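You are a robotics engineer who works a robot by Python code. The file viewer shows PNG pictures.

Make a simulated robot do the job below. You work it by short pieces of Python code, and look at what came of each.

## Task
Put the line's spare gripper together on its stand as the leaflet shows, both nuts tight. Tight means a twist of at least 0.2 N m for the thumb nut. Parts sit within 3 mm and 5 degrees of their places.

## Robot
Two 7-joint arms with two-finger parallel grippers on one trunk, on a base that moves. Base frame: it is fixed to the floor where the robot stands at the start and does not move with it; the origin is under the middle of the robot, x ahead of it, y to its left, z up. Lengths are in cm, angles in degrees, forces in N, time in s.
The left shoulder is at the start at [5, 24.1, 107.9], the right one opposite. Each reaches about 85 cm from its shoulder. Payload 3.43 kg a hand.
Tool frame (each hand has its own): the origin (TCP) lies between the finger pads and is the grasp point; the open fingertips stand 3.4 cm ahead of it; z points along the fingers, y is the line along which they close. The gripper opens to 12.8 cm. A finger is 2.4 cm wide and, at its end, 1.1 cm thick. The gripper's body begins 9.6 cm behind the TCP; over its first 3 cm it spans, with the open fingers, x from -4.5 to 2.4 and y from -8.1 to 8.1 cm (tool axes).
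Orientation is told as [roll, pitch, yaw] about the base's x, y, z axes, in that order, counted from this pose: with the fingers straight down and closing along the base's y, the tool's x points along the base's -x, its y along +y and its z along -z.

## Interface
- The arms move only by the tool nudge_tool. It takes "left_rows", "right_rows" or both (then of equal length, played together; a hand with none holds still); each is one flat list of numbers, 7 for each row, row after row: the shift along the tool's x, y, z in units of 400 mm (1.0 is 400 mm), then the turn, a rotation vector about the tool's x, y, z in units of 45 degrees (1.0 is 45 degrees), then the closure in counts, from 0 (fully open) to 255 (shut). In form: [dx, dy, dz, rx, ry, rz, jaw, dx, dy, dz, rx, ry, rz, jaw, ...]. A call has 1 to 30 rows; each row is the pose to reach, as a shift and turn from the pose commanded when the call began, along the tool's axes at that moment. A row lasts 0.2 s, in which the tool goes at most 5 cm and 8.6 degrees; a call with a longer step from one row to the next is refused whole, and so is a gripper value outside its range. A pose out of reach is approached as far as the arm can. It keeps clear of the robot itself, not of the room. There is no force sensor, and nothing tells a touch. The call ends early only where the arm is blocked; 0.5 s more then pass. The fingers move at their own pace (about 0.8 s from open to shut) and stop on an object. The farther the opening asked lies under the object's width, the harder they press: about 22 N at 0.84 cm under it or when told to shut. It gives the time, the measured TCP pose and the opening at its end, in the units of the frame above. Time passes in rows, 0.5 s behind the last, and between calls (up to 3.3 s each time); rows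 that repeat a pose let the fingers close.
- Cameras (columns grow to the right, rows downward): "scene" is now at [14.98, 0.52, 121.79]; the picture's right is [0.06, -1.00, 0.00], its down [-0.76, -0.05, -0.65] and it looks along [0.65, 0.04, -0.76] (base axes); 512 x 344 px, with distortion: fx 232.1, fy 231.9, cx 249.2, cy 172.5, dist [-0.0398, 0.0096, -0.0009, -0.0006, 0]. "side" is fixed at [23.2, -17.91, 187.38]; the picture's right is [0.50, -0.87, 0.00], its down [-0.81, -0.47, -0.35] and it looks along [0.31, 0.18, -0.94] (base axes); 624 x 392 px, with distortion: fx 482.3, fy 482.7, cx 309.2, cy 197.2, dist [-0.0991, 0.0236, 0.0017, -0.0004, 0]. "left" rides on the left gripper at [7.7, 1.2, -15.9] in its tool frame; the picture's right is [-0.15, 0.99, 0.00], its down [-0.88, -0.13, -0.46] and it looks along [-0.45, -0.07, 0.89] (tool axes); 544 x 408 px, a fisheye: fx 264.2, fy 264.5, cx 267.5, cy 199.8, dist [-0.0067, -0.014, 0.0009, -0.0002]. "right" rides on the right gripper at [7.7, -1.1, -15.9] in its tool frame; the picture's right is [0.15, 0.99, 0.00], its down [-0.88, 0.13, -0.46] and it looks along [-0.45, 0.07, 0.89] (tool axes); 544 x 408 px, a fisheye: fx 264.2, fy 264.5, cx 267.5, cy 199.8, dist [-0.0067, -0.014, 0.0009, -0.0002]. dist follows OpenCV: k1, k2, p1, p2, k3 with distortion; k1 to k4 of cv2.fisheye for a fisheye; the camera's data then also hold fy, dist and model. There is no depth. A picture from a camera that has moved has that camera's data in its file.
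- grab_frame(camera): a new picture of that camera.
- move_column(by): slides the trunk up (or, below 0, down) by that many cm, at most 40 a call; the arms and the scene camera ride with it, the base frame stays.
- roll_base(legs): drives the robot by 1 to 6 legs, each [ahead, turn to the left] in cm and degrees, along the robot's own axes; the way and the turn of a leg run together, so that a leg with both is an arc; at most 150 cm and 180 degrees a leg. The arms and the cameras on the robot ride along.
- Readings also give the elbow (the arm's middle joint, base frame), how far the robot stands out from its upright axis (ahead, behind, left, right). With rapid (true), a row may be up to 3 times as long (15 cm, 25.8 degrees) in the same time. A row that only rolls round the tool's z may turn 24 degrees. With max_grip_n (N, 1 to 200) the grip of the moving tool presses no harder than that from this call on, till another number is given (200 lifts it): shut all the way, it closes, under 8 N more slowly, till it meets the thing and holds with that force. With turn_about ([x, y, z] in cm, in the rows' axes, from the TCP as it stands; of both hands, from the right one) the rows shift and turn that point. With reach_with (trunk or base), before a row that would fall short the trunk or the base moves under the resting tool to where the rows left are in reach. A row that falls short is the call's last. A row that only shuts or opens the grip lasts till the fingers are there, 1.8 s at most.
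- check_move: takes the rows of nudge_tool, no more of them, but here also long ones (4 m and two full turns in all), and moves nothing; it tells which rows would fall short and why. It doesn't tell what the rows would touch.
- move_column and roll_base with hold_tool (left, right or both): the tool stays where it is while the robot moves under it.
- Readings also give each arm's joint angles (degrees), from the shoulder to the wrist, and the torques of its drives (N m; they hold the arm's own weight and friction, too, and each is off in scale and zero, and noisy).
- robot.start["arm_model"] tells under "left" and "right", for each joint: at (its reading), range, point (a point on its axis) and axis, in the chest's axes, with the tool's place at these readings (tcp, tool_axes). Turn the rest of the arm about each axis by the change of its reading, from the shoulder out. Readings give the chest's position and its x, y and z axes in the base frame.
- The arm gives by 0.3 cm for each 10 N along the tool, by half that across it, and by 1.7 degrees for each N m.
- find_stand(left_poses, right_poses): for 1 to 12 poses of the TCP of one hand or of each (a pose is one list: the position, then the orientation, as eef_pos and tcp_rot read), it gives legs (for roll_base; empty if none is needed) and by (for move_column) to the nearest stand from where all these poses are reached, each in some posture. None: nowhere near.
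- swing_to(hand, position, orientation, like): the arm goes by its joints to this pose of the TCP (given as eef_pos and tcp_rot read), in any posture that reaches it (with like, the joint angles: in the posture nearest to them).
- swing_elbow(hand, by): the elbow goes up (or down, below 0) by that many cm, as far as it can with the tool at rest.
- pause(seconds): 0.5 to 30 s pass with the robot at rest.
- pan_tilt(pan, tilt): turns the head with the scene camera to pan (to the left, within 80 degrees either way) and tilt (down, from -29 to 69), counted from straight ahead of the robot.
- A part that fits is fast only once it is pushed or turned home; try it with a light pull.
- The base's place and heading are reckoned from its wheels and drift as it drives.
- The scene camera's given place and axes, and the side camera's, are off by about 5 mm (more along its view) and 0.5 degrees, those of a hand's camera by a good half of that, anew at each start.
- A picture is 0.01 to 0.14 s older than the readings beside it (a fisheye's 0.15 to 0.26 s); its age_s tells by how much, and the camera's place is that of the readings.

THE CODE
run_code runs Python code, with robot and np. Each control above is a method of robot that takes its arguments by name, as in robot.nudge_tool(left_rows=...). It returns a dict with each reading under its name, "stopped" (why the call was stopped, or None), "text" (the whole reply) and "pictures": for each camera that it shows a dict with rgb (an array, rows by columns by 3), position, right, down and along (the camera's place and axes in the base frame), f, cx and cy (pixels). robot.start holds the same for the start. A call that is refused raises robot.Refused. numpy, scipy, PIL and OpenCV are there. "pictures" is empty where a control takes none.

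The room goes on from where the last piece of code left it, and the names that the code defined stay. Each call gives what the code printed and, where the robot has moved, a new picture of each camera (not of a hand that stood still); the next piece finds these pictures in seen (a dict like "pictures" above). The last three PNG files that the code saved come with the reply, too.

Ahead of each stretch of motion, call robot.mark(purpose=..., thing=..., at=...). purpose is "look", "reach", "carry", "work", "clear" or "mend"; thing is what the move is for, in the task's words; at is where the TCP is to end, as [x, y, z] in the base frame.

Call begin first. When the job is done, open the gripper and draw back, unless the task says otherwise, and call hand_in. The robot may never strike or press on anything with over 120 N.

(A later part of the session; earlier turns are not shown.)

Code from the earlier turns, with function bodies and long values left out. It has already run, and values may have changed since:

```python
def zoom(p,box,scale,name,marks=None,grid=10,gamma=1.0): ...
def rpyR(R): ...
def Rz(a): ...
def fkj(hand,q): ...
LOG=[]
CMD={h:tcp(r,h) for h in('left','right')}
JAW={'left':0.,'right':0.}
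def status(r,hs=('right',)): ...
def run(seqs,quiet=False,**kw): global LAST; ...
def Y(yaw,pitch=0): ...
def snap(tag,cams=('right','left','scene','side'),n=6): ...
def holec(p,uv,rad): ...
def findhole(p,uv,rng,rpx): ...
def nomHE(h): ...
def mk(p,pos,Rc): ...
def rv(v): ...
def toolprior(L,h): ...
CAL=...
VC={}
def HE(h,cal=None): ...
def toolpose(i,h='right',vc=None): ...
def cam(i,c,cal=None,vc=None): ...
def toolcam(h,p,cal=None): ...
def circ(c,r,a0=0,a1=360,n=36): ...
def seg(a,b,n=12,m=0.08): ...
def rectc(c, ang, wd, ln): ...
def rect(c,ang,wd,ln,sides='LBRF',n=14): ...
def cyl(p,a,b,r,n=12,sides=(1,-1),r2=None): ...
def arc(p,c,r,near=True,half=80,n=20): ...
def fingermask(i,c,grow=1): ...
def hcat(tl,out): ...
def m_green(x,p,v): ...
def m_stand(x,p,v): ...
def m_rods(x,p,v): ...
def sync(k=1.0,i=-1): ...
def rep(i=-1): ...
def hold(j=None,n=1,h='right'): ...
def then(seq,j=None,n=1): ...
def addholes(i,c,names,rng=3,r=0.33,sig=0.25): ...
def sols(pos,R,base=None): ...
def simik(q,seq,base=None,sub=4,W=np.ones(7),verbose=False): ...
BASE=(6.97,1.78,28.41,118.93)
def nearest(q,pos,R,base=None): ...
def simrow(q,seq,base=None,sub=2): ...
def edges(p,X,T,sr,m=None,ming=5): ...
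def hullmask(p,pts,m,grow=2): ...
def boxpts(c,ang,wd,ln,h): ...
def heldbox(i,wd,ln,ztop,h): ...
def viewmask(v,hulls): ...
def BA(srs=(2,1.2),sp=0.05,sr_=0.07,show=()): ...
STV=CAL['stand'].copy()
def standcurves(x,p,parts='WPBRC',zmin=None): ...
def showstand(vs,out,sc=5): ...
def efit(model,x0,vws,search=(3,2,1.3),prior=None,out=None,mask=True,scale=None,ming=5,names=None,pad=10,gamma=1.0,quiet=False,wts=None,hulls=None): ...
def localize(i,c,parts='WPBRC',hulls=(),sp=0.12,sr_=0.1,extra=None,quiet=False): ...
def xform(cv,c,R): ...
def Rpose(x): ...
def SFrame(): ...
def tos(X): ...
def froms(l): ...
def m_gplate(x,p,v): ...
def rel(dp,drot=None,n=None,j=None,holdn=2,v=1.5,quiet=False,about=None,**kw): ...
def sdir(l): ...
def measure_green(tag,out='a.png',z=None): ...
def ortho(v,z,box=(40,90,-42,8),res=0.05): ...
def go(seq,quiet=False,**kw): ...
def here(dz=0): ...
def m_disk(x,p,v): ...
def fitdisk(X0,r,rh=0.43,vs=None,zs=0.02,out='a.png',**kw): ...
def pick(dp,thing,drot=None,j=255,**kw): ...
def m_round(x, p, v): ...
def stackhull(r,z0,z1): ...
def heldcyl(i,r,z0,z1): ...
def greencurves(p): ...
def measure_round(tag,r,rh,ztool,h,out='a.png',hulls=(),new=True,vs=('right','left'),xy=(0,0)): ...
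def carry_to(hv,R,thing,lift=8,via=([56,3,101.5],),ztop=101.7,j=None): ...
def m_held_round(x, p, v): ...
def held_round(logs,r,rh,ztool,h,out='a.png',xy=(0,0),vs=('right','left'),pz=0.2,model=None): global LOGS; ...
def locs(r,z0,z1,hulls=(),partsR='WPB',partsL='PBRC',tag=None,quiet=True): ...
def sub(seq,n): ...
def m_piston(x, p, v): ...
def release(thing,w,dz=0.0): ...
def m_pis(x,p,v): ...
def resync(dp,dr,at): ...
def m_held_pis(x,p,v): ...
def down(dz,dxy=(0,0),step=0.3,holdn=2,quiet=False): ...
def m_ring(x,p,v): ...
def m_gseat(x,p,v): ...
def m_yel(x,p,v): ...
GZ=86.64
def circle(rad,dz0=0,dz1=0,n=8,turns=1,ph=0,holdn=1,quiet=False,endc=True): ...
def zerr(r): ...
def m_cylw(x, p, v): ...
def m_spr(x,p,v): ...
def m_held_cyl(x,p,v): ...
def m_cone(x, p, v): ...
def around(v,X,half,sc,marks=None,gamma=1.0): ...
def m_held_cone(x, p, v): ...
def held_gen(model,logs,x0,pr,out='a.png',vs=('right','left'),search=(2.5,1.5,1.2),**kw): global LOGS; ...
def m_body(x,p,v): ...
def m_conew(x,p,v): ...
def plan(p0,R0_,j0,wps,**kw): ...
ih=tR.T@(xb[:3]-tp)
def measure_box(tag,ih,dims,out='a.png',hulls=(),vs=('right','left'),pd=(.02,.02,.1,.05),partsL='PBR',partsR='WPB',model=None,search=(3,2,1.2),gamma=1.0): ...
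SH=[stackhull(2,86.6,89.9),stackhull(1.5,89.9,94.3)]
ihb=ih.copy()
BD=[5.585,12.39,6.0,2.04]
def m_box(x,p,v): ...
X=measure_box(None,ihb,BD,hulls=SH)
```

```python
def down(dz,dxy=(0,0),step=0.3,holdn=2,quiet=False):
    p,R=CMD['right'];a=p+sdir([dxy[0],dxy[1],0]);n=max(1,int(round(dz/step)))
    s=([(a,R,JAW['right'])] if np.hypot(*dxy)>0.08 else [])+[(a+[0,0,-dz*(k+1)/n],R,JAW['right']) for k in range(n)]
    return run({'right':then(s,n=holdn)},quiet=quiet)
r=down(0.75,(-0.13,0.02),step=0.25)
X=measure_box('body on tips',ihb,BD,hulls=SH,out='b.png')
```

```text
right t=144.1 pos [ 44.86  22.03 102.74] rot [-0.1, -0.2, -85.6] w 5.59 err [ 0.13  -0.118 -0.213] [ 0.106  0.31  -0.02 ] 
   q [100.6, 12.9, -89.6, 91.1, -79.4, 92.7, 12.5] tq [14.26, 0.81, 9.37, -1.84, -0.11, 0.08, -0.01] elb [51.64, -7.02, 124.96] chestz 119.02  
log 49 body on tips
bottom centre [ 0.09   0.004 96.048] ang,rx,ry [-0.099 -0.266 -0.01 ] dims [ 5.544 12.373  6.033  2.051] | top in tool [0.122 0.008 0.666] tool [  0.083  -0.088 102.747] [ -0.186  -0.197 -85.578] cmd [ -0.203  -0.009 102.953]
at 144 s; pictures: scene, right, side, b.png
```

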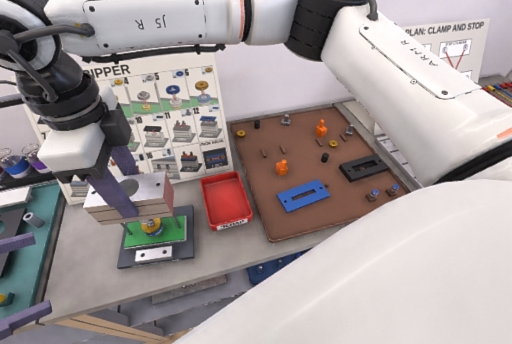

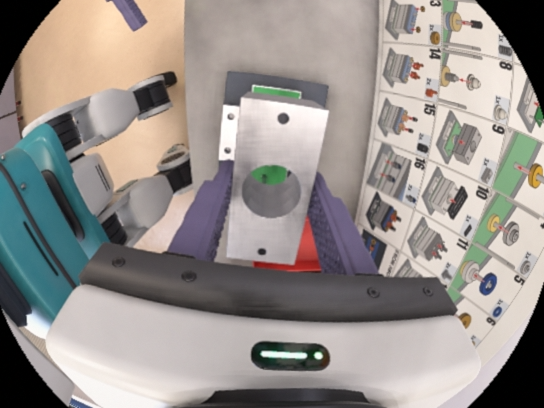

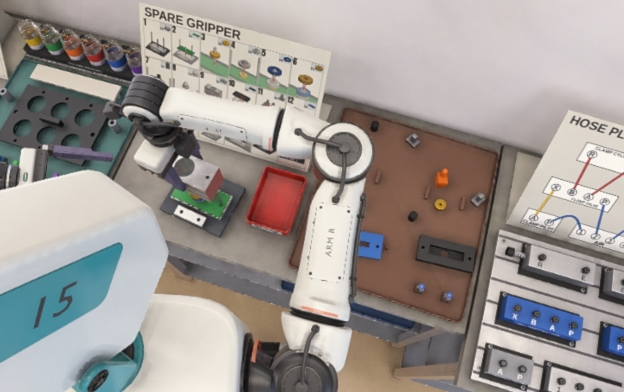

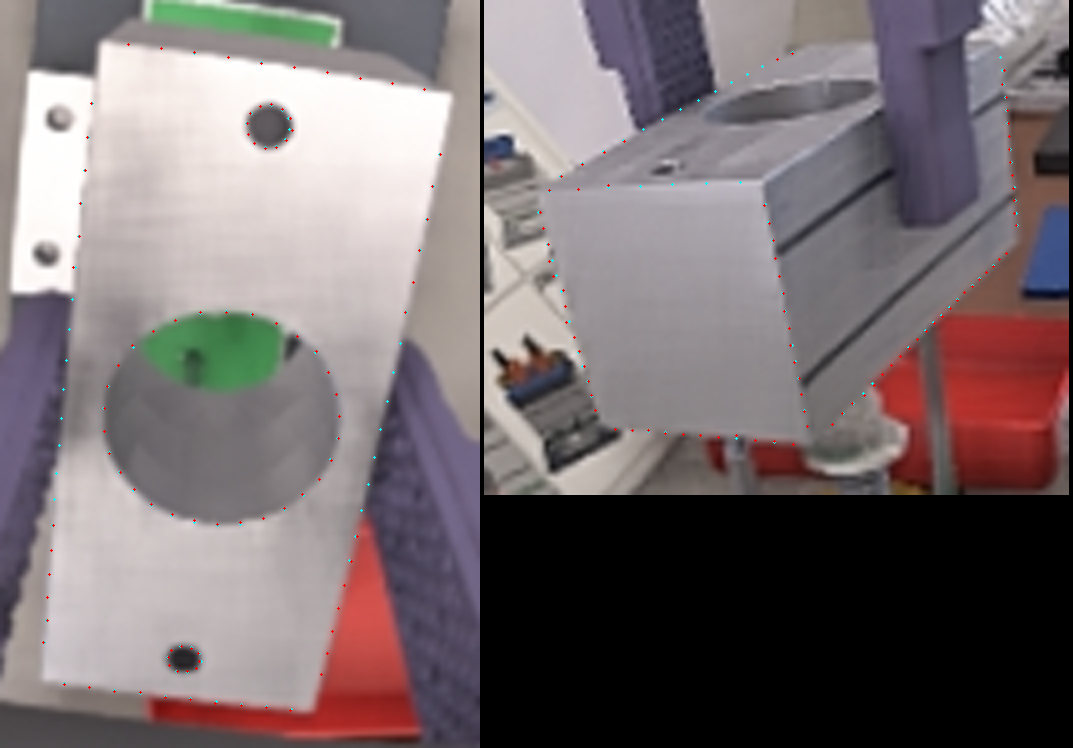

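```python
robot.mark(purpose="carry",thing="housing (step 9)",at=list(here(-9.4)))
r=rel(sdir([-0.04,0.0,-5.75]),v=1.2,holdn=2)
X=measure_box('body mid',ihb,BD,hulls=SH,out='a.png')
if X[2]<90.55:
    r=down(X[2]-88.7,(-0.6*X[0],-0.6*X[1]),step=0.35)
    X=measure_box('body at ring',ihb,BD,hulls=SH,out='b.png')
```

```text
right t=146.0 pos [ 44.81  22.38 100.4 ] rot [0.7, -0.2, -85.3] w 5.59 err [0.12  0.235 3.197] [ 0.169 -0.487  0.284] 
   q [98.5, 12.4, -91.2, 91.6, -82.3, 90.7, 12.9] tq [14.54, 1.6, 9.25, -2.14, -1.02, -0.9, 0.02] elb [51.94, -6.58, 123.45] chestz 119.07 STOP: stopped in row 8 (right hand): the arm was blocked; the commanded pose is now the measured one
time: 146.0
left_eef_pos: [33.52, 39.61, 95.57]
left_tcp_rot: [-0.9, 64.9, 124.2]
left_gripper_width: 12.8
left_joint angles: [70.1, 77.3, -91.9, 104.6, -26.9, 50.1, -95.4]
left_joint torques: [5.97, 2.76, 7.75, 1.47, 0.68, 0.05, -0.09]
left_elbow: [-7.16, 55.33, 115.95]
right_eef_pos: [44.81, 22.38, 100.4]
right_tcp_rot: [0.7, -0.2, -85.3]
right_gripper_width: 5.59
right_joint angles: [98.5, 12.4, -91.2, 91.6, -82.3, 90.7, 12.9]
right_joint torques: [14.54, 1.6, 9.25, -2.14, -1.02, -0.9, 0.02]
right_elbow: [51.94, -6.58, 123.45]
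right joints allow a turn about the tool's z of: [160.0, -180.0]
trunk travel left (down, up): [-36.2, 3.9]
robot x, y, heading: [7.02, 2.14, 28.1]
stands out: [50.0, 28.0, 59.9, 34.1]
chest position: [6.89, 1.8, 119.07]
chest axes: [[0.8793, 0.4762, 0.0003], [-0.4762, 0.8793, 0.0003], [-0.0001, -0.0004, 1.0]]
head pan, tilt: [-33.1, 50.0]
stopped in row 8 (right hand): the arm was blocked; the commanded pose is now the measured one
Traceback (most recent call last):
  File "code81", line 3, in <module>
    r=rel(sdir([-0.04,0.0,-5.75]),v=1.2,holdn=2)
  File "code39", line 7, in rel
    return run({'right':then(s,n=holdn)},quiet=quiet,**kw)
  File "code11", line 64, in run
    print(r['text']); raise RuntimeError('stopped: '+str(r['stopped']))
                      ^^^^^^^^^^^^^^^^^^^^^^^^^^^^^^^^^^^^^^^^^^^^^^^^^
RuntimeError: stopped: stopped in row 8 (right hand): the arm was blocked; the commanded pose is now the measured one
at 146 s; pictures: scene, right, side
```

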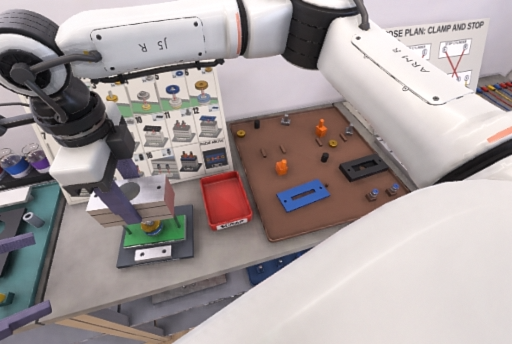

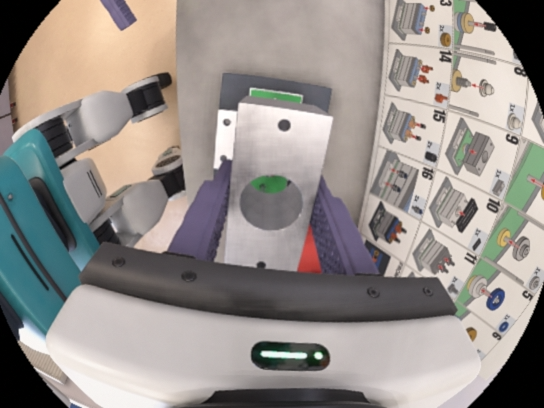

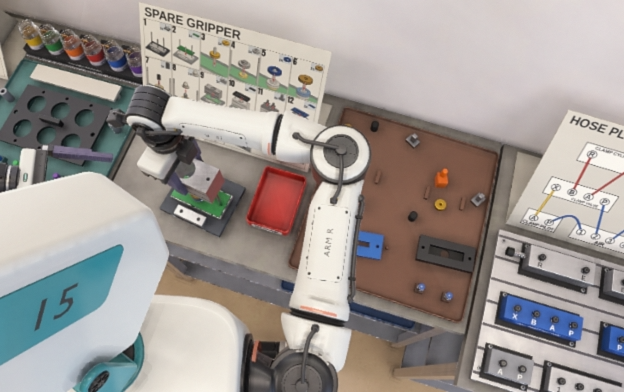

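```python
LAST=robot.pause(seconds=0.5);status(LAST)
d=snap('body jam');i=len(LOG)-1;tp,tR=toolpose(i)
xb=efit(m_body,[*(tp+tR@[0.12,0,-1.0]),4.8,5.585,12.39,2.04],[(-1,'right')],prior=[.5,.5,2,3,.01,.01,.1],out='b.png',search=(8,5,3,1.5))
ihb=tR.T@(xb[:3]-tp);print(ihb)
X=measure_box(None,ihb,BD,hulls=SH,out='a.png',search=(5,3,2,1.2));print(VC[(i,'left')],VC[(i,'right')])
zoom(d['left'],(190,20,340,190),6,'c.png')
```

```text
right t=146.5 pos [ 44.82  22.38 100.39] rot [0.6, -0.1, -85.2] w 5.59 err [ 0.01  0.   -0.01] [0.091 0.108 0.1  ] 
   q [98.5, 12.5, -91.2, 91.8, -82.3, 90.6, 12.9] tq [14.56, 1.71, 9.61, -2.44, -1.02, -0.61, 0.03] elb [51.94, -6.58, 123.45] chestz 119.02  
log 50 body jam
 [ 44.916  22.346 100.972   5.003   5.578  12.389   2.057] +- [0.006 0.011 0.027 0.082 0.012 0.01  0.007] rms px 0.29 n 71
[-0.075  0.016 -0.646]
bottom centre [ 0.058  0.053 95.032] ang,rx,ry [ 0.123 -0.451 -0.627] dims [ 5.532 12.324  6.044  2.043] | top in tool [-0.042  0.01  -0.711] tool [ -0.01    0.141 100.365] [  0.623  -0.131 -85.233] cmd [ -0.104   0.216 100.4  ]
[-0.191 -0.022 -0.016  0.035 -0.043  0.004] [ 0.009 -0.105  0.039  0.008  0.004  0.033]
at 147 s; pictures: scene, side, b.png, a.png, c.png
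```

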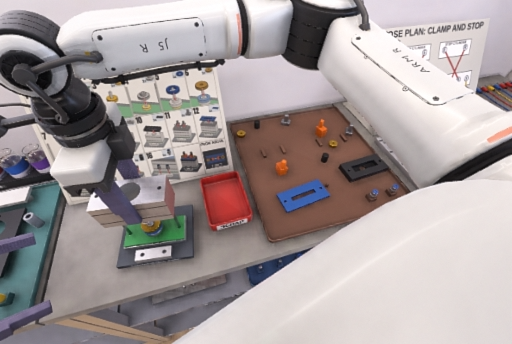

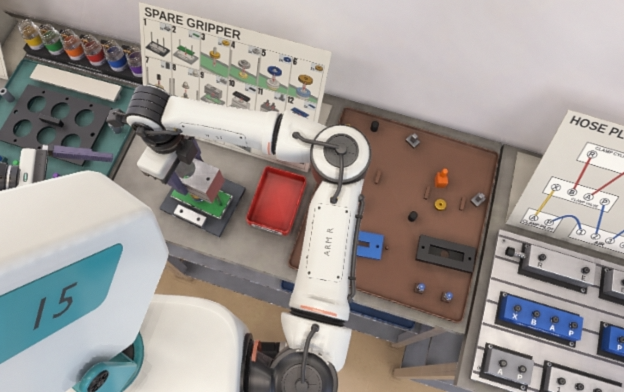

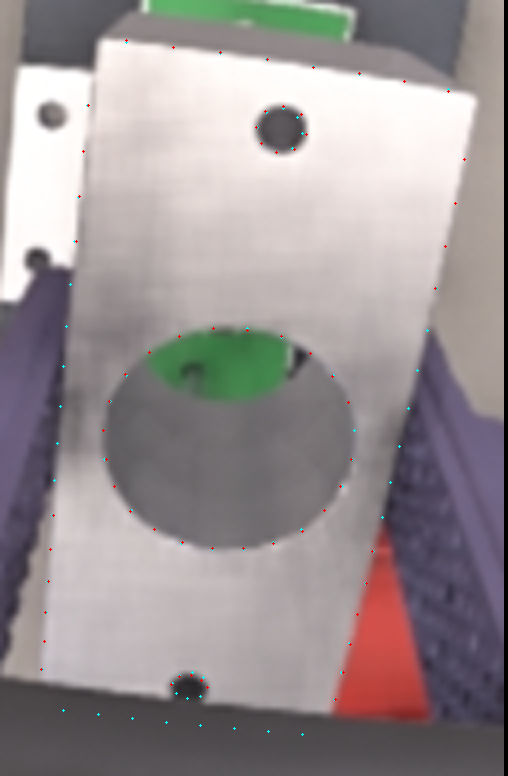

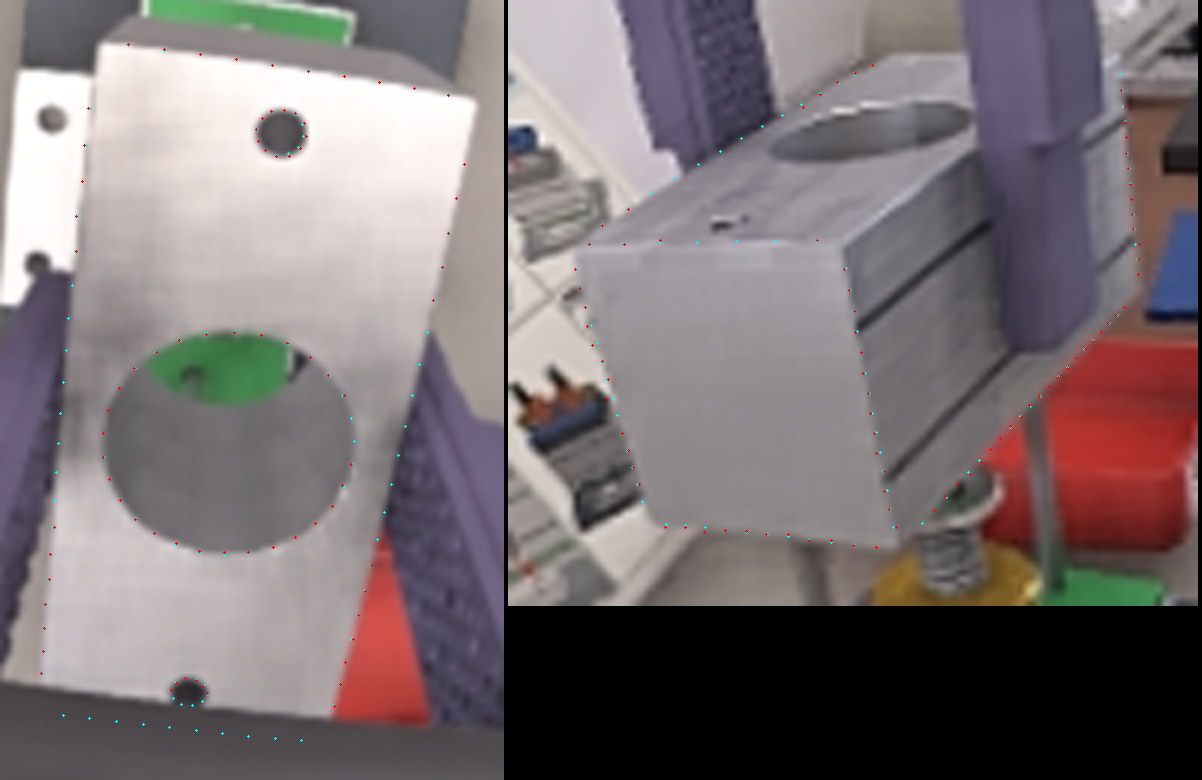

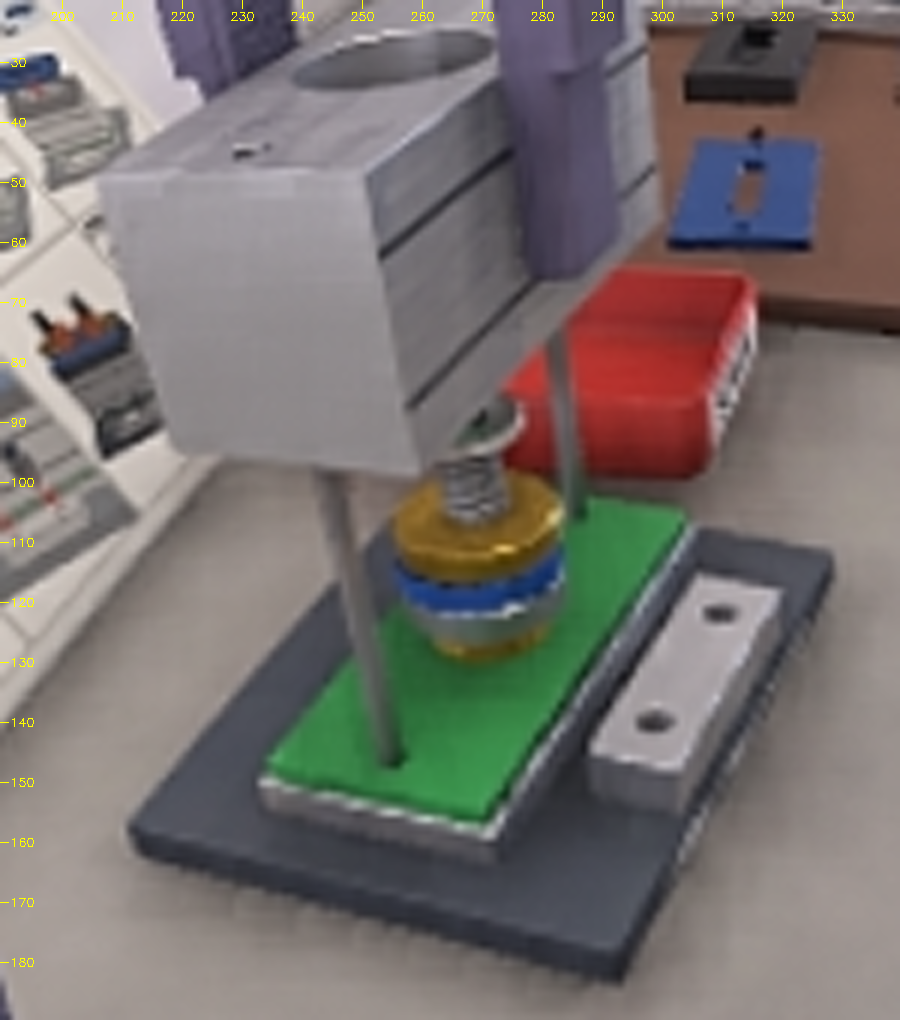

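```python
VC0={'left':np.median([VC[(k,'left')] for k in range(24,50) if (k,'left') in VC],0),'scene':np.median([VC[(k,'scene')] for k in range(6,50) if (k,'scene') in VC],0)};print(VC0)
def refit_stand(i=-1,parts='PBR',hulls=(),vs=('left','scene','side')):
    if i<0:i+=len(LOG)
    for c in('left','scene'): VC[(i,c)]=VC0[c].copy()
    st=CAL['stand'].copy()
    def m(x,p,v):
        s=st.copy();s[:3]=x;return standcurves(s,p,parts)
    x=efit(m,st[:3],[(i,c) for c in vs],hulls=list(hulls),search=(3,2,1.2),quiet=True)
    print('stand',x,'change',x-st[:3]);CAL['stand'][:3]=x;STV[:3]=x
hb=[heldbox(50,5.6,12.6,ihb[2],6.05)]+SH
refit_stand(50,hulls=hb)
SH=[stackhull(2,86.6,89.9),stackhull(1.5,89.9,94.3)]
X=measure_box(None,ihb,BD,hulls=SH,out=None,search=(3,2,1.2));print(VC[(50,'left')],VC[(50,'right')])
hcat([around((17,'right'),froms([0,5.2,95]),22,14),around((10,'right'),froms([0,5.2,95]),22,14)],'a.png')
def m_rodr(x,p,v):
    b=froms([x[0],5.18+x[1],0]);return cyl(p,b+[0,0,95.2],b+[0,0,96.3],x[2],n=10)+cyl(p,b+[0,0,92.5],b+[0,0,94.8],x[3],n=14)
sv=CAL['stand'].copy();CAL['stand'][:3]=[44.931,22.174,4.769]
efit(m_rodr,[0,0,.28,.29],[(k,'right') for k in(17,23,26,27,34,38)],search=(2,1.2),out='b.png')
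CAL['stand'][:]=sv
```

```text
{'left': array([-0.021,  0.016, -0.058,  0.024, -0.015,  0.046]), 'scene': array([-0.001,  0.031, -0.006,  0.01 , -0.017,  0.012])}
stand [45.041 22.274  4.741] change [ 0.11   0.1   -0.028]
bottom centre [ 0.05   0.063 95.035] ang,rx,ry [ 0.17  -0.444 -0.562] dims [ 5.532 12.323  6.042  2.044] | top in tool [-0.043  0.01  -0.71 ] tool [ -0.012   0.151 100.367] [  0.633  -0.129 -85.215] cmd [ -0.221   0.125 100.4  ]
[-0.073  0.069 -0.025  0.04  -0.047 -0.   ] [ 0.116  0.006  0.041  0.011 -0.006  0.051]
 [-0.324  0.06   0.277  0.258] +- [0.085 0.015 0.006 0.005] rms px 0.23 n 198
at 147 s; pictures: a.png, b.png
```

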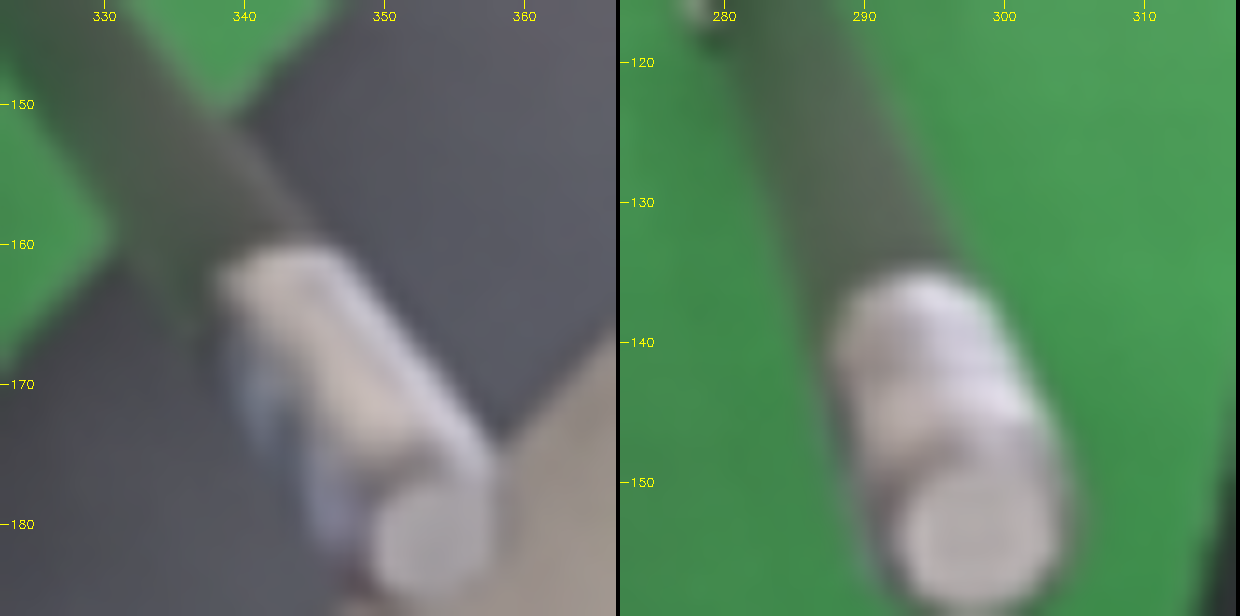

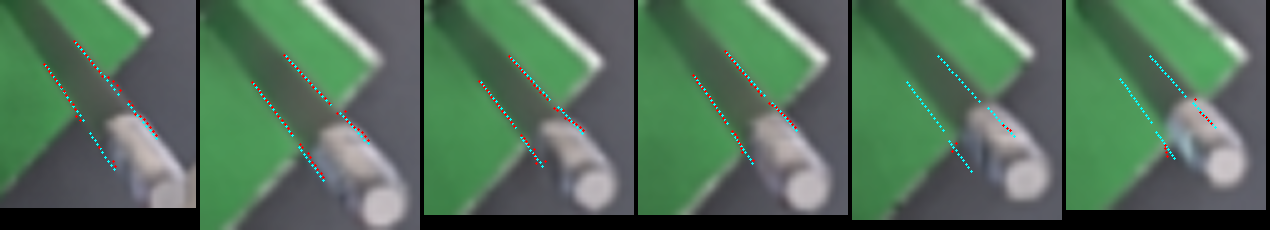

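```python
def wrench(r,tq0=(0,0,0),L=0.27):
    t,Rf,pts,J=fkj('right',r['right_joint angles']);A=(J[3:,4:]/20).T@Rz(BASE[2]).T
    M=np.linalg.solve(A,-(np.array(r['right_joint torques'][4:])-tq0));Ms=SFrame()[1].T@M
    print('ext moment (stand axes)',Ms,'as side force',np.array([-Ms[1],Ms[0]])/L);return Ms
wrench(LAST,L=0.29)
robot.mark(purpose="mend",thing="housing (step 9)",at=list(here(-0.5)))
rel(sdir([-0.05,-0.06,0.15]),drot=sdir([0.3,0.55,-0.15]),about=here(-5.3),n=1,holdn=0)
wrench(LAST,L=0.29)
r=circle(0.1,-0.3,-0.6,n=6,holdn=2);wrench(r,L=0.29)
X=measure_box('body wiggled',ihb,BD,hulls=SH,out='a.png')
```

```text
ext moment (stand axes) [-0.823  0.858  0.02 ] as side force [-2.957 -2.837]
right t=147.1 pos [ 44.87  22.39 100.45] rot [0.0, 0.5, -85.4] w 5.59 err [ 0.052  0.097 -0.1  ] [0.388 0.181 0.05 ] 
   q [98.2, 13.2, -90.9, 92.1, -82.1, 90.1, 12.7] tq [15.41, 1.35, 9.86, -2.11, -0.81, -0.23, 0.22] elb [52.07, -6.9, 123.72] chestz 119.02  
ext moment (stand axes) [-0.401  0.738  0.228] as side force [-2.544 -1.381]
right t=149.2 pos [ 44.84  22.39 100.41] rot [0.4, 0.6, -85.4] w 5.59 err [0.022 0.097 0.46 ] [ 0.519 -0.21   0.048] 
   q [98.2, 13.2, -90.9, 92.3, -82.4, 90.0, 12.9] tq [10.89, 0.7, 5.65, -1.5, -0.51, -0.27, 0.2] elb [52.07, -6.9, 123.72] chestz 119.03  
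ext moment (stand axes) [-0.377  0.435  0.204] as side force [-1.501 -1.3  ]
log 51 body wiggled
bottom centre [ 0.066  0.072 95.076] ang,rx,ry [-0.002  0.242 -0.297] dims [ 5.552 12.337  6.015  2.044] | top in tool [-0.057  0.01  -0.673] tool [  0.028   0.113 100.418] [  0.29    0.691 -85.375] cmd [-0.22   0.037 99.95 ]
at 149 s; pictures: scene, side, a.png
```

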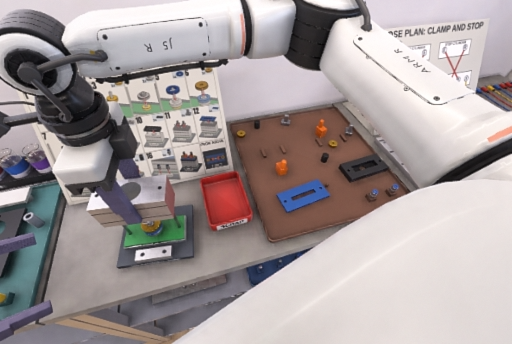

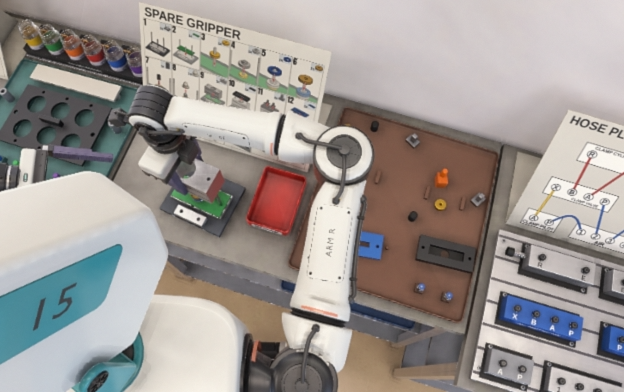

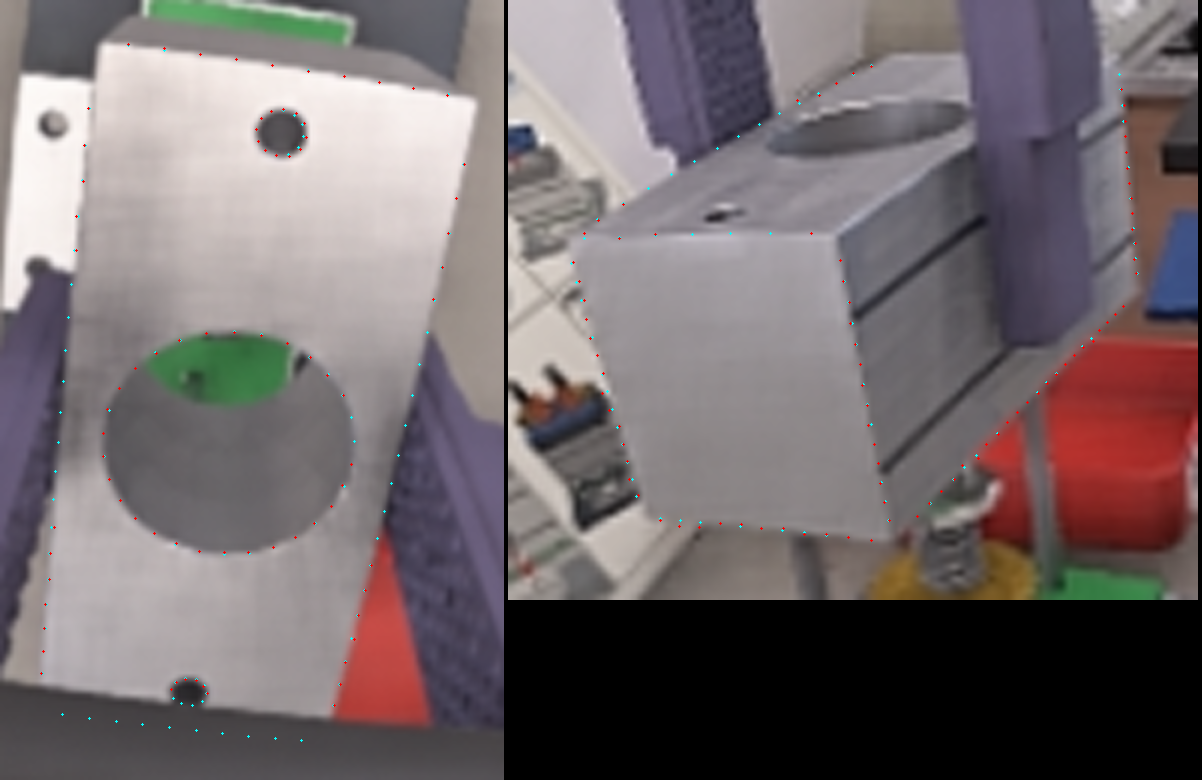

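```python
r=rel(sdir([-0.11,-0.11,0.75]),drot=sdir([-0.15,0,0.1]),about=here(-5.3),n=2,holdn=2);wrench(r,L=0.29)
X=measure_box('body unloaded',ihb,BD,hulls=SH,out=None);print(VC[(len(LOG)-1,'left')])
```

```text
right t=150.1 pos [ 44.92  22.14 100.6 ] rot [0.3, 0.6, -85.5] w 5.59 err [ 0.204 -0.048 -0.1  ] [ 0.661 -0.098 -0.151] 
   q [98.5, 13.5, -90.7, 92.6, -82.1, 90.3, 13.1] tq [14.58, 1.03, 9.76, -1.28, -0.21, 0.06, 0.11] elb [52.13, -7.22, 123.24] chestz 119.02  
ext moment (stand axes) [0.012 0.216 0.113] as side force [-0.745  0.04 ]
log 52 body unloaded
bottom centre [ 0.053 -0.076 95.224] ang,rx,ry [-0.091  0.132 -0.067] dims [ 5.551 12.342  6.028  2.046] | top in tool [-0.061  0.011 -0.67 ] tool [  0.038  -0.022 100.582] [  0.193   0.632 -85.406] cmd [ -0.33   -0.059 100.7  ]
[-0.042  0.056 -0.024  0.041 -0.031  0.016]
at 150 s; pictures: scene, side
```

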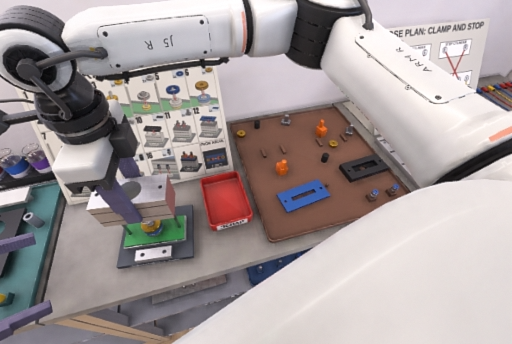

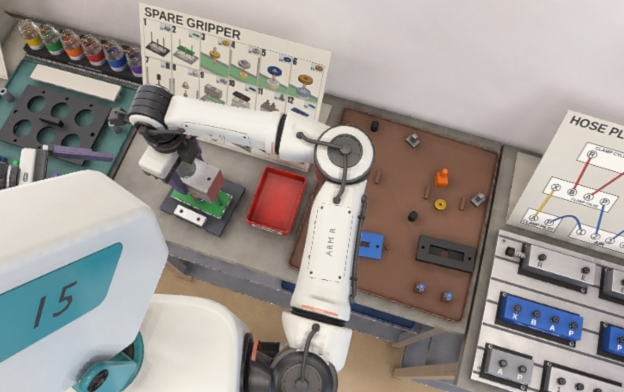

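```python
r=down(0.6,(-0.06,0.06),step=0.2);wrench(r,L=0.29)
X=measure_box('body try2',ihb,BD,hulls=SH,out=None);print(VC[(len(LOG)-1,'left')])
```

```text
right t=151.4 pos [ 44.87  22.45 100.46] rot [0.4, 0.6, -85.5] w 5.59 err [0.218 0.207 0.36 ] [ 0.669 -0.197 -0.152] 
   q [98.2, 13.2, -90.9, 92.5, -82.4, 90.0, 13.2] tq [12.54, 0.75, 8.31, -0.81, -0.2, -0.41, 0.0] elb [51.76, -7.08, 123.3] chestz 119.04  
ext moment (stand axes) [-0.444  0.103 -0.001] as side force [-0.355 -1.532]
log 53 body try2
bottom centre [ 0.026  0.071 95.075] ang,rx,ry [-0.183  0.201 -0.349] dims [ 5.548 12.331  6.032  2.046] | top in tool [-0.05   0.011 -0.688] tool [ -0.018   0.108 100.419] [  0.324   0.677 -85.5  ] cmd [ -0.39    0.001 100.1  ]
[-0.017  0.045 -0.033  0.032 -0.023  0.019]
at 151 s; pictures: scene, side
```

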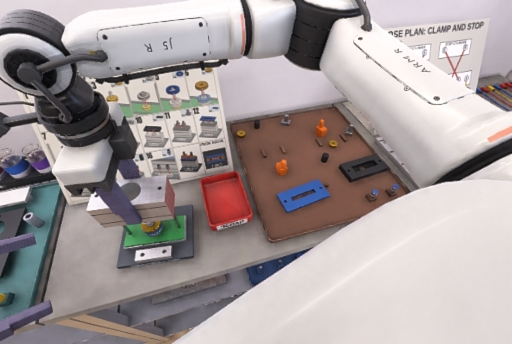

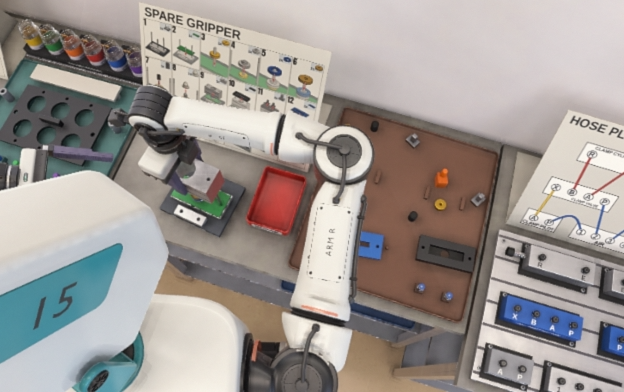

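```python
def sweep(pts,holdn=2,quiet=False):
    p,R=CMD['right'];return run({'right':then([(p+sdir(q),R,JAW['right']) for q in pts],n=holdn)},quiet=quiet)
r=sweep([(-0.01,-0.05,0.05),(-0.02,-0.1,0.05),(-0.02,-0.15,0.05),(-0.02,-0.2,0.05)]);wrench(r,L=0.29)
X=measure_box('body try3',ihb,BD,hulls=SH,out=None);print(VC[(len(LOG)-1,'left')])
```

```text
right t=152.7 pos [ 44.81  22.2  100.22] rot [0.2, 0.9, -85.5] w 5.59 err [0.162 0.158 0.07 ] [ 0.952  0.026 -0.151] 
   q [98.0, 13.7, -91.0, 93.2, -82.7, 89.7, 13.4] tq [14.08, 1.0, 9.47, -1.24, 0.09, 0.74, -0.01] elb [52.19, -7.73, 123.3] chestz 119.05  
ext moment (stand axes) [ 0.741  0.081 -0.005] as side force [-0.278  2.556]
log 54 body try3
bottom centre [ 0.016 -0.041 94.825] ang,rx,ry [-0.193  0.442 -0.181] dims [ 5.542 12.325  6.037  2.042] | top in tool [-0.044  0.01  -0.701] tool [ -0.01   -0.032 100.161] [  0.264   0.893 -85.481] cmd [ -0.41   -0.199 100.15 ]
[ 0.076  0.058 -0.01   0.016 -0.02   0.032]
at 153 s; pictures: scene, side
```

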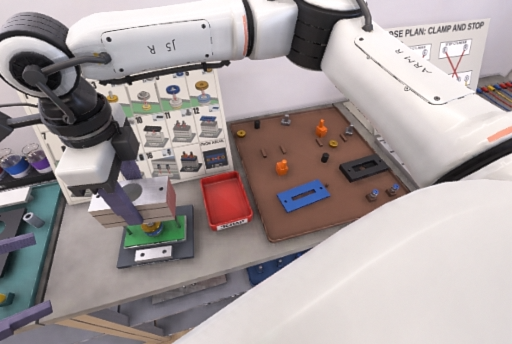

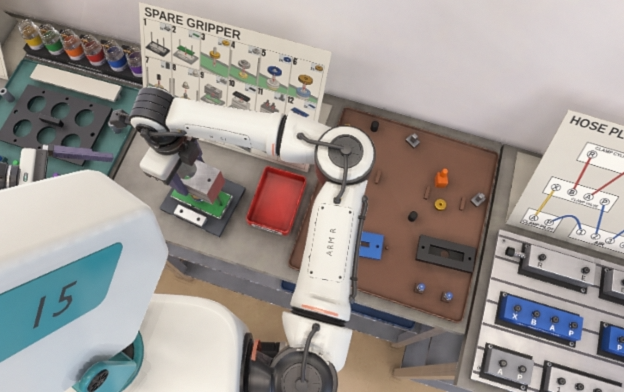

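```python
robot.mark(purpose="carry",thing="housing (step 9)",at=list(here(-8.2)))
r=rel(sdir([0,0.09,-1.6]),drot=sdir([-0.35,0.1,0.15]),about=here(-5.3),v=0.7,holdn=0);wrench(r,L=0.29)
if zerr(r)<0.3:
    r=rel([0,0,-2.9],v=1.0,holdn=2);wrench(r,L=0.29)
    X=measure_box('body mid',ihb,BD,hulls=SH,out='a.png');print(VC[(len(LOG)-1,'left')])
```

```text
right t=153.8 pos [44.96 22.4  98.53] rot [0.0, 0.1, -85.4] w 5.59 err [ 0.313  0.236 -0.02 ] [ 0.495  0.091 -0.201] 
   q [96.5, 13.1, -92.2, 92.4, -83.8, 88.9, 13.0] tq [14.39, 1.31, 9.45, -1.0, -0.21, 0.03, 0.09] elb [52.2, -7.03, 122.5] chestz 119.06  
ext moment (stand axes) [-0.018  0.213  0.09 ] as side force [-0.734 -0.061]
right t=155.1 pos [44.92 22.33 95.68] rot [0.2, 0.4, -85.5] w 5.59 err [0.273 0.166 0.03 ] [ 0.811 -0.085 -0.301] 
   q [94.0, 13.2, -94.1, 93.2, -86.6, 86.3, 13.7] tq [13.91, -0.08, 9.08, -0.38, 0.18, 0.58, 0.01] elb [52.36, -7.03, 121.06] chestz 119.06  
ext moment (stand axes) [ 0.606 -0.04   0.012] as side force [0.138 2.089]
log 55 body mid
bottom centre [ 0.017 -0.085 90.399] ang,rx,ry [-0.177 -0.199  0.023] dims [ 5.577 12.382  5.983  2.048] | top in tool [-0.09   0.024 -0.612] tool [-0.002  0.03  95.77 ] [  0.173   0.378 -85.381] cmd [-0.401 -0.077 95.65 ]
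[ 0.092  0.01  -0.036  0.042 -0.025  0.018]
at 155 s; pictures: scene, right, side, a.png
```

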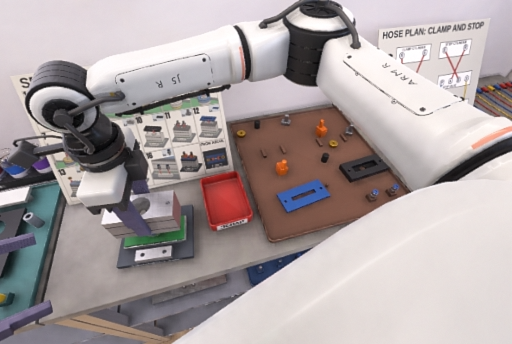

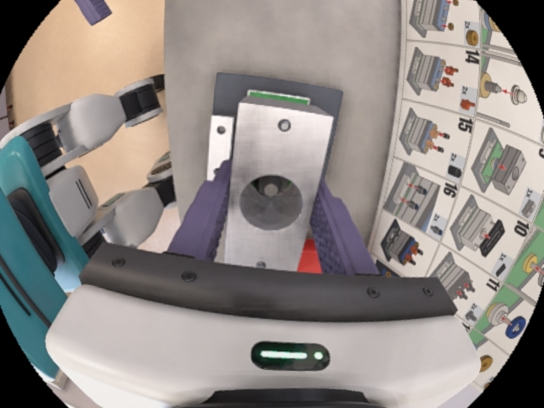

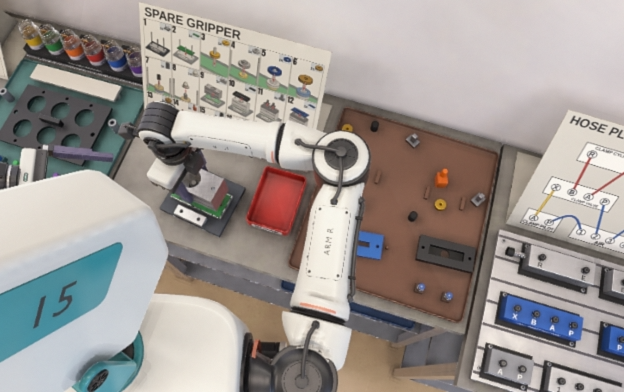

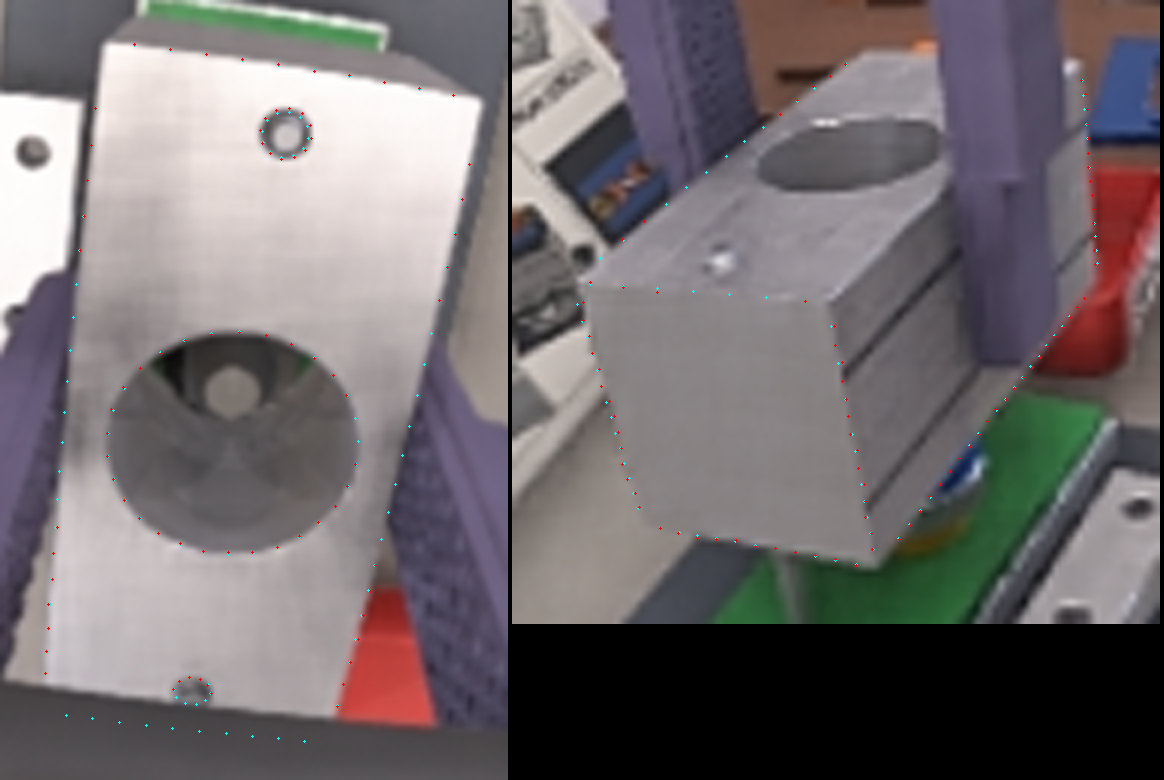

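```python
z=90.4
for dz,dxy in((1.0,(-0.02,0.08)),(1.3,(0,0)),(1.5,(0,0))):
    r=down(dz,dxy,step=0.4,holdn=0);wrench(r,L=0.29);z-=dz;print('bottom about',z)
    if zerr(r)>0.33: break
LAST=robot.pause(seconds=0.5)
X=measure_box('body low',ihb,BD,hulls=SH,out='a.png')
```

```text
right t=156.0 pos [44.85 22.29 94.54] rot [0.0, -0.1, -85.2] w 5.59 err [ 0.229  0.048 -0.11 ] [ 0.296  0.075 -0.001] 
   q [93.0, 12.8, -94.9, 92.7, -87.4, 85.6, 13.5] tq [13.88, -0.92, 10.11, -0.31, 0.25, -0.23, 0.06] elb [52.14, -6.83, 120.68] chestz 119.05  
ext moment (stand axes) [-0.167 -0.293  0.059] as side force [ 1.009 -0.576]
bottom about 89.4
right t=156.8 pos [44.76 22.39 94.37] rot [0.5, 0.7, -85.3] w 5.59 err [0.139 0.148 1.02 ] [ 1.135 -0.357 -0.102] 
   q [92.6, 13.0, -95.1, 93.1, -88.4, 84.8, 13.7] tq [7.69, -1.6, 3.88, -0.96, -0.28, -1.3, 0.01] elb [52.18, -7.05, 120.19] chestz 118.98  
ext moment (stand axes) [-1.33  -0.032 -0.003] as side force [ 0.112 -4.586]
bottom about 88.10000000000001
log 56 body low
bottom centre [ 0.021 -0.036 88.003] ang,rx,ry [-0.174 -0.494  0.213] dims [ 5.568 12.341  6.006  2.044] | top in tool [-0.066  0.022 -0.652] tool [ 0.022  0.084 93.357] [  0.042   0.175 -85.337] cmd [-0.421  0.003 93.35 ]
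at 157 s; pictures: scene, right, side, a.png
```

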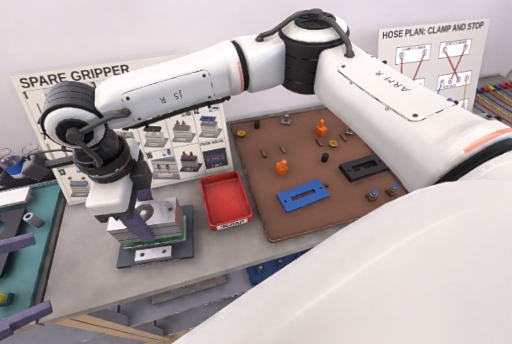

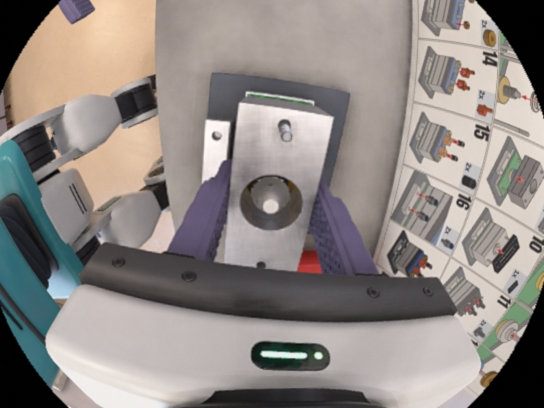

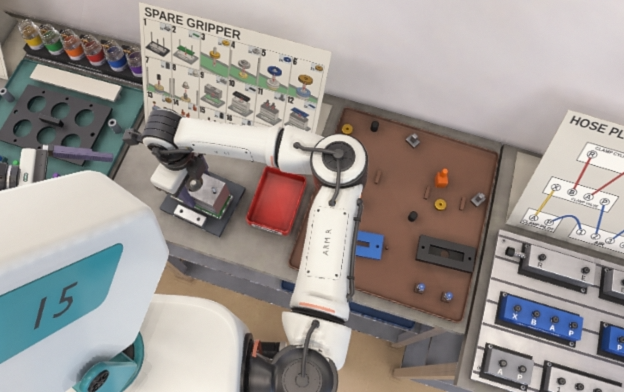

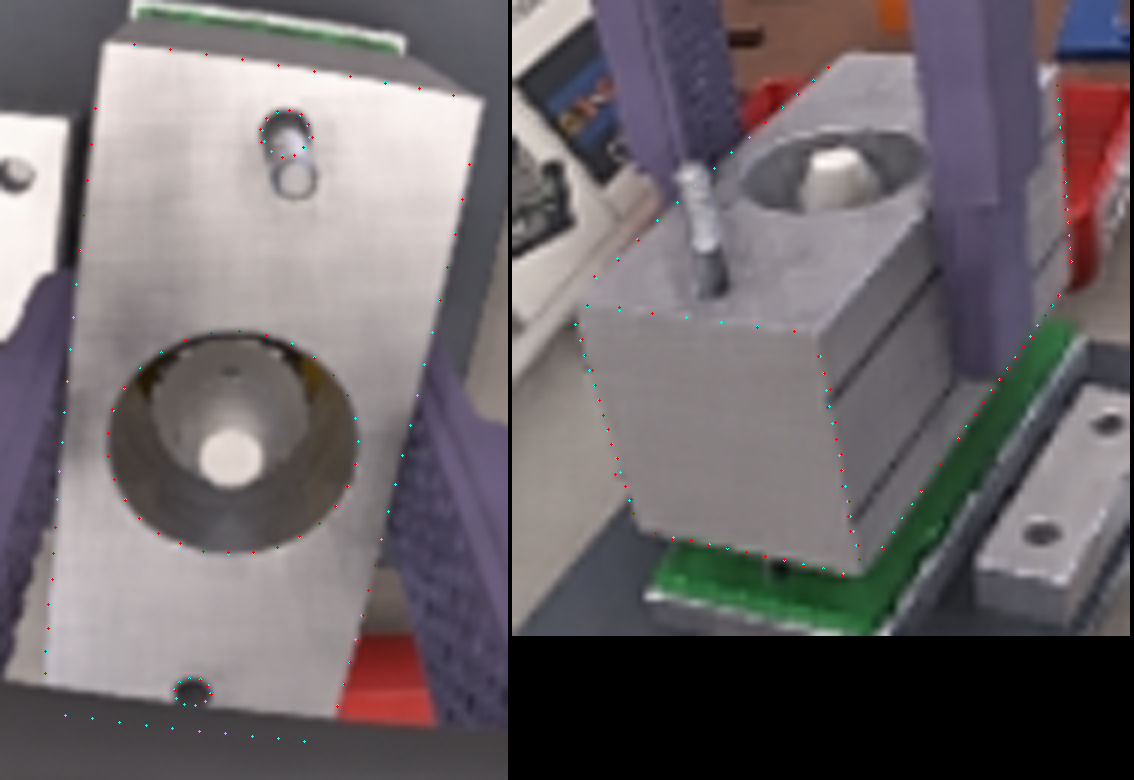

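```python
r=down(1.6,(0,0),step=0.32,holdn=2);wrench(r,L=0.29)
X=measure_box('body seated',ihb,BD,hulls=SH,out='a.png')
def m_black(x,p,v):
    return xform(rect([0,0,0],0,x[4],x[5],'LBRF',n=16)+rect([0,0,0],0,x[6],x[7],'LBRF',n=12),np.array(x[:3]),Rz(x[3]))
xk=efit(m_black,[60.26,-31.14,85.73,14.45,5.6,12.4,2.0,7.6],[(24,'right'),(0,'side'),(45,'right')],prior=[.5,.5,.2,3,.05,.05,.3,.3],out='b.png',search=(3,2,1.5),gamma=0.6,ming=2)
```

```text
right t=158.8 pos [44.97 22.38 92.  ] rot [-0.1, 0.7, -85.3] w 5.59 err [0.349 0.138 0.25 ] [ 1.085  0.241 -0.1  ] 
   q [90.4, 13.1, -96.6, 92.7, -90.1, 82.8, 13.3] tq [12.29, 0.14, 7.74, -0.6, -0.15, -0.18, 0.04] elb [52.19, -6.81, 118.92] chestz 119.03  
ext moment (stand axes) [-0.211  0.11   0.041] as side force [-0.38  -0.728]
log 57 body seated
bottom centre [ 0.013  0.001 86.157] ang,rx,ry [-0.147 -0.212  0.507] dims [ 5.577 12.348  6.573  2.044] | top in tool [-0.075  0.027 -0.643] tool [ 0.044  0.108 92.087] [ -0.021   0.662 -85.287] cmd [-0.421  0.003 91.75 ]
 [ 60.276 -31.2    85.715  15.328   5.562  12.378   2.139   7.725] +- [0.008 0.009 0.015 0.131 0.019 0.025 0.017 0.017] rms px 0.33 n 245
at 159 s; pictures: scene, right, side, a.png, b.png
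```

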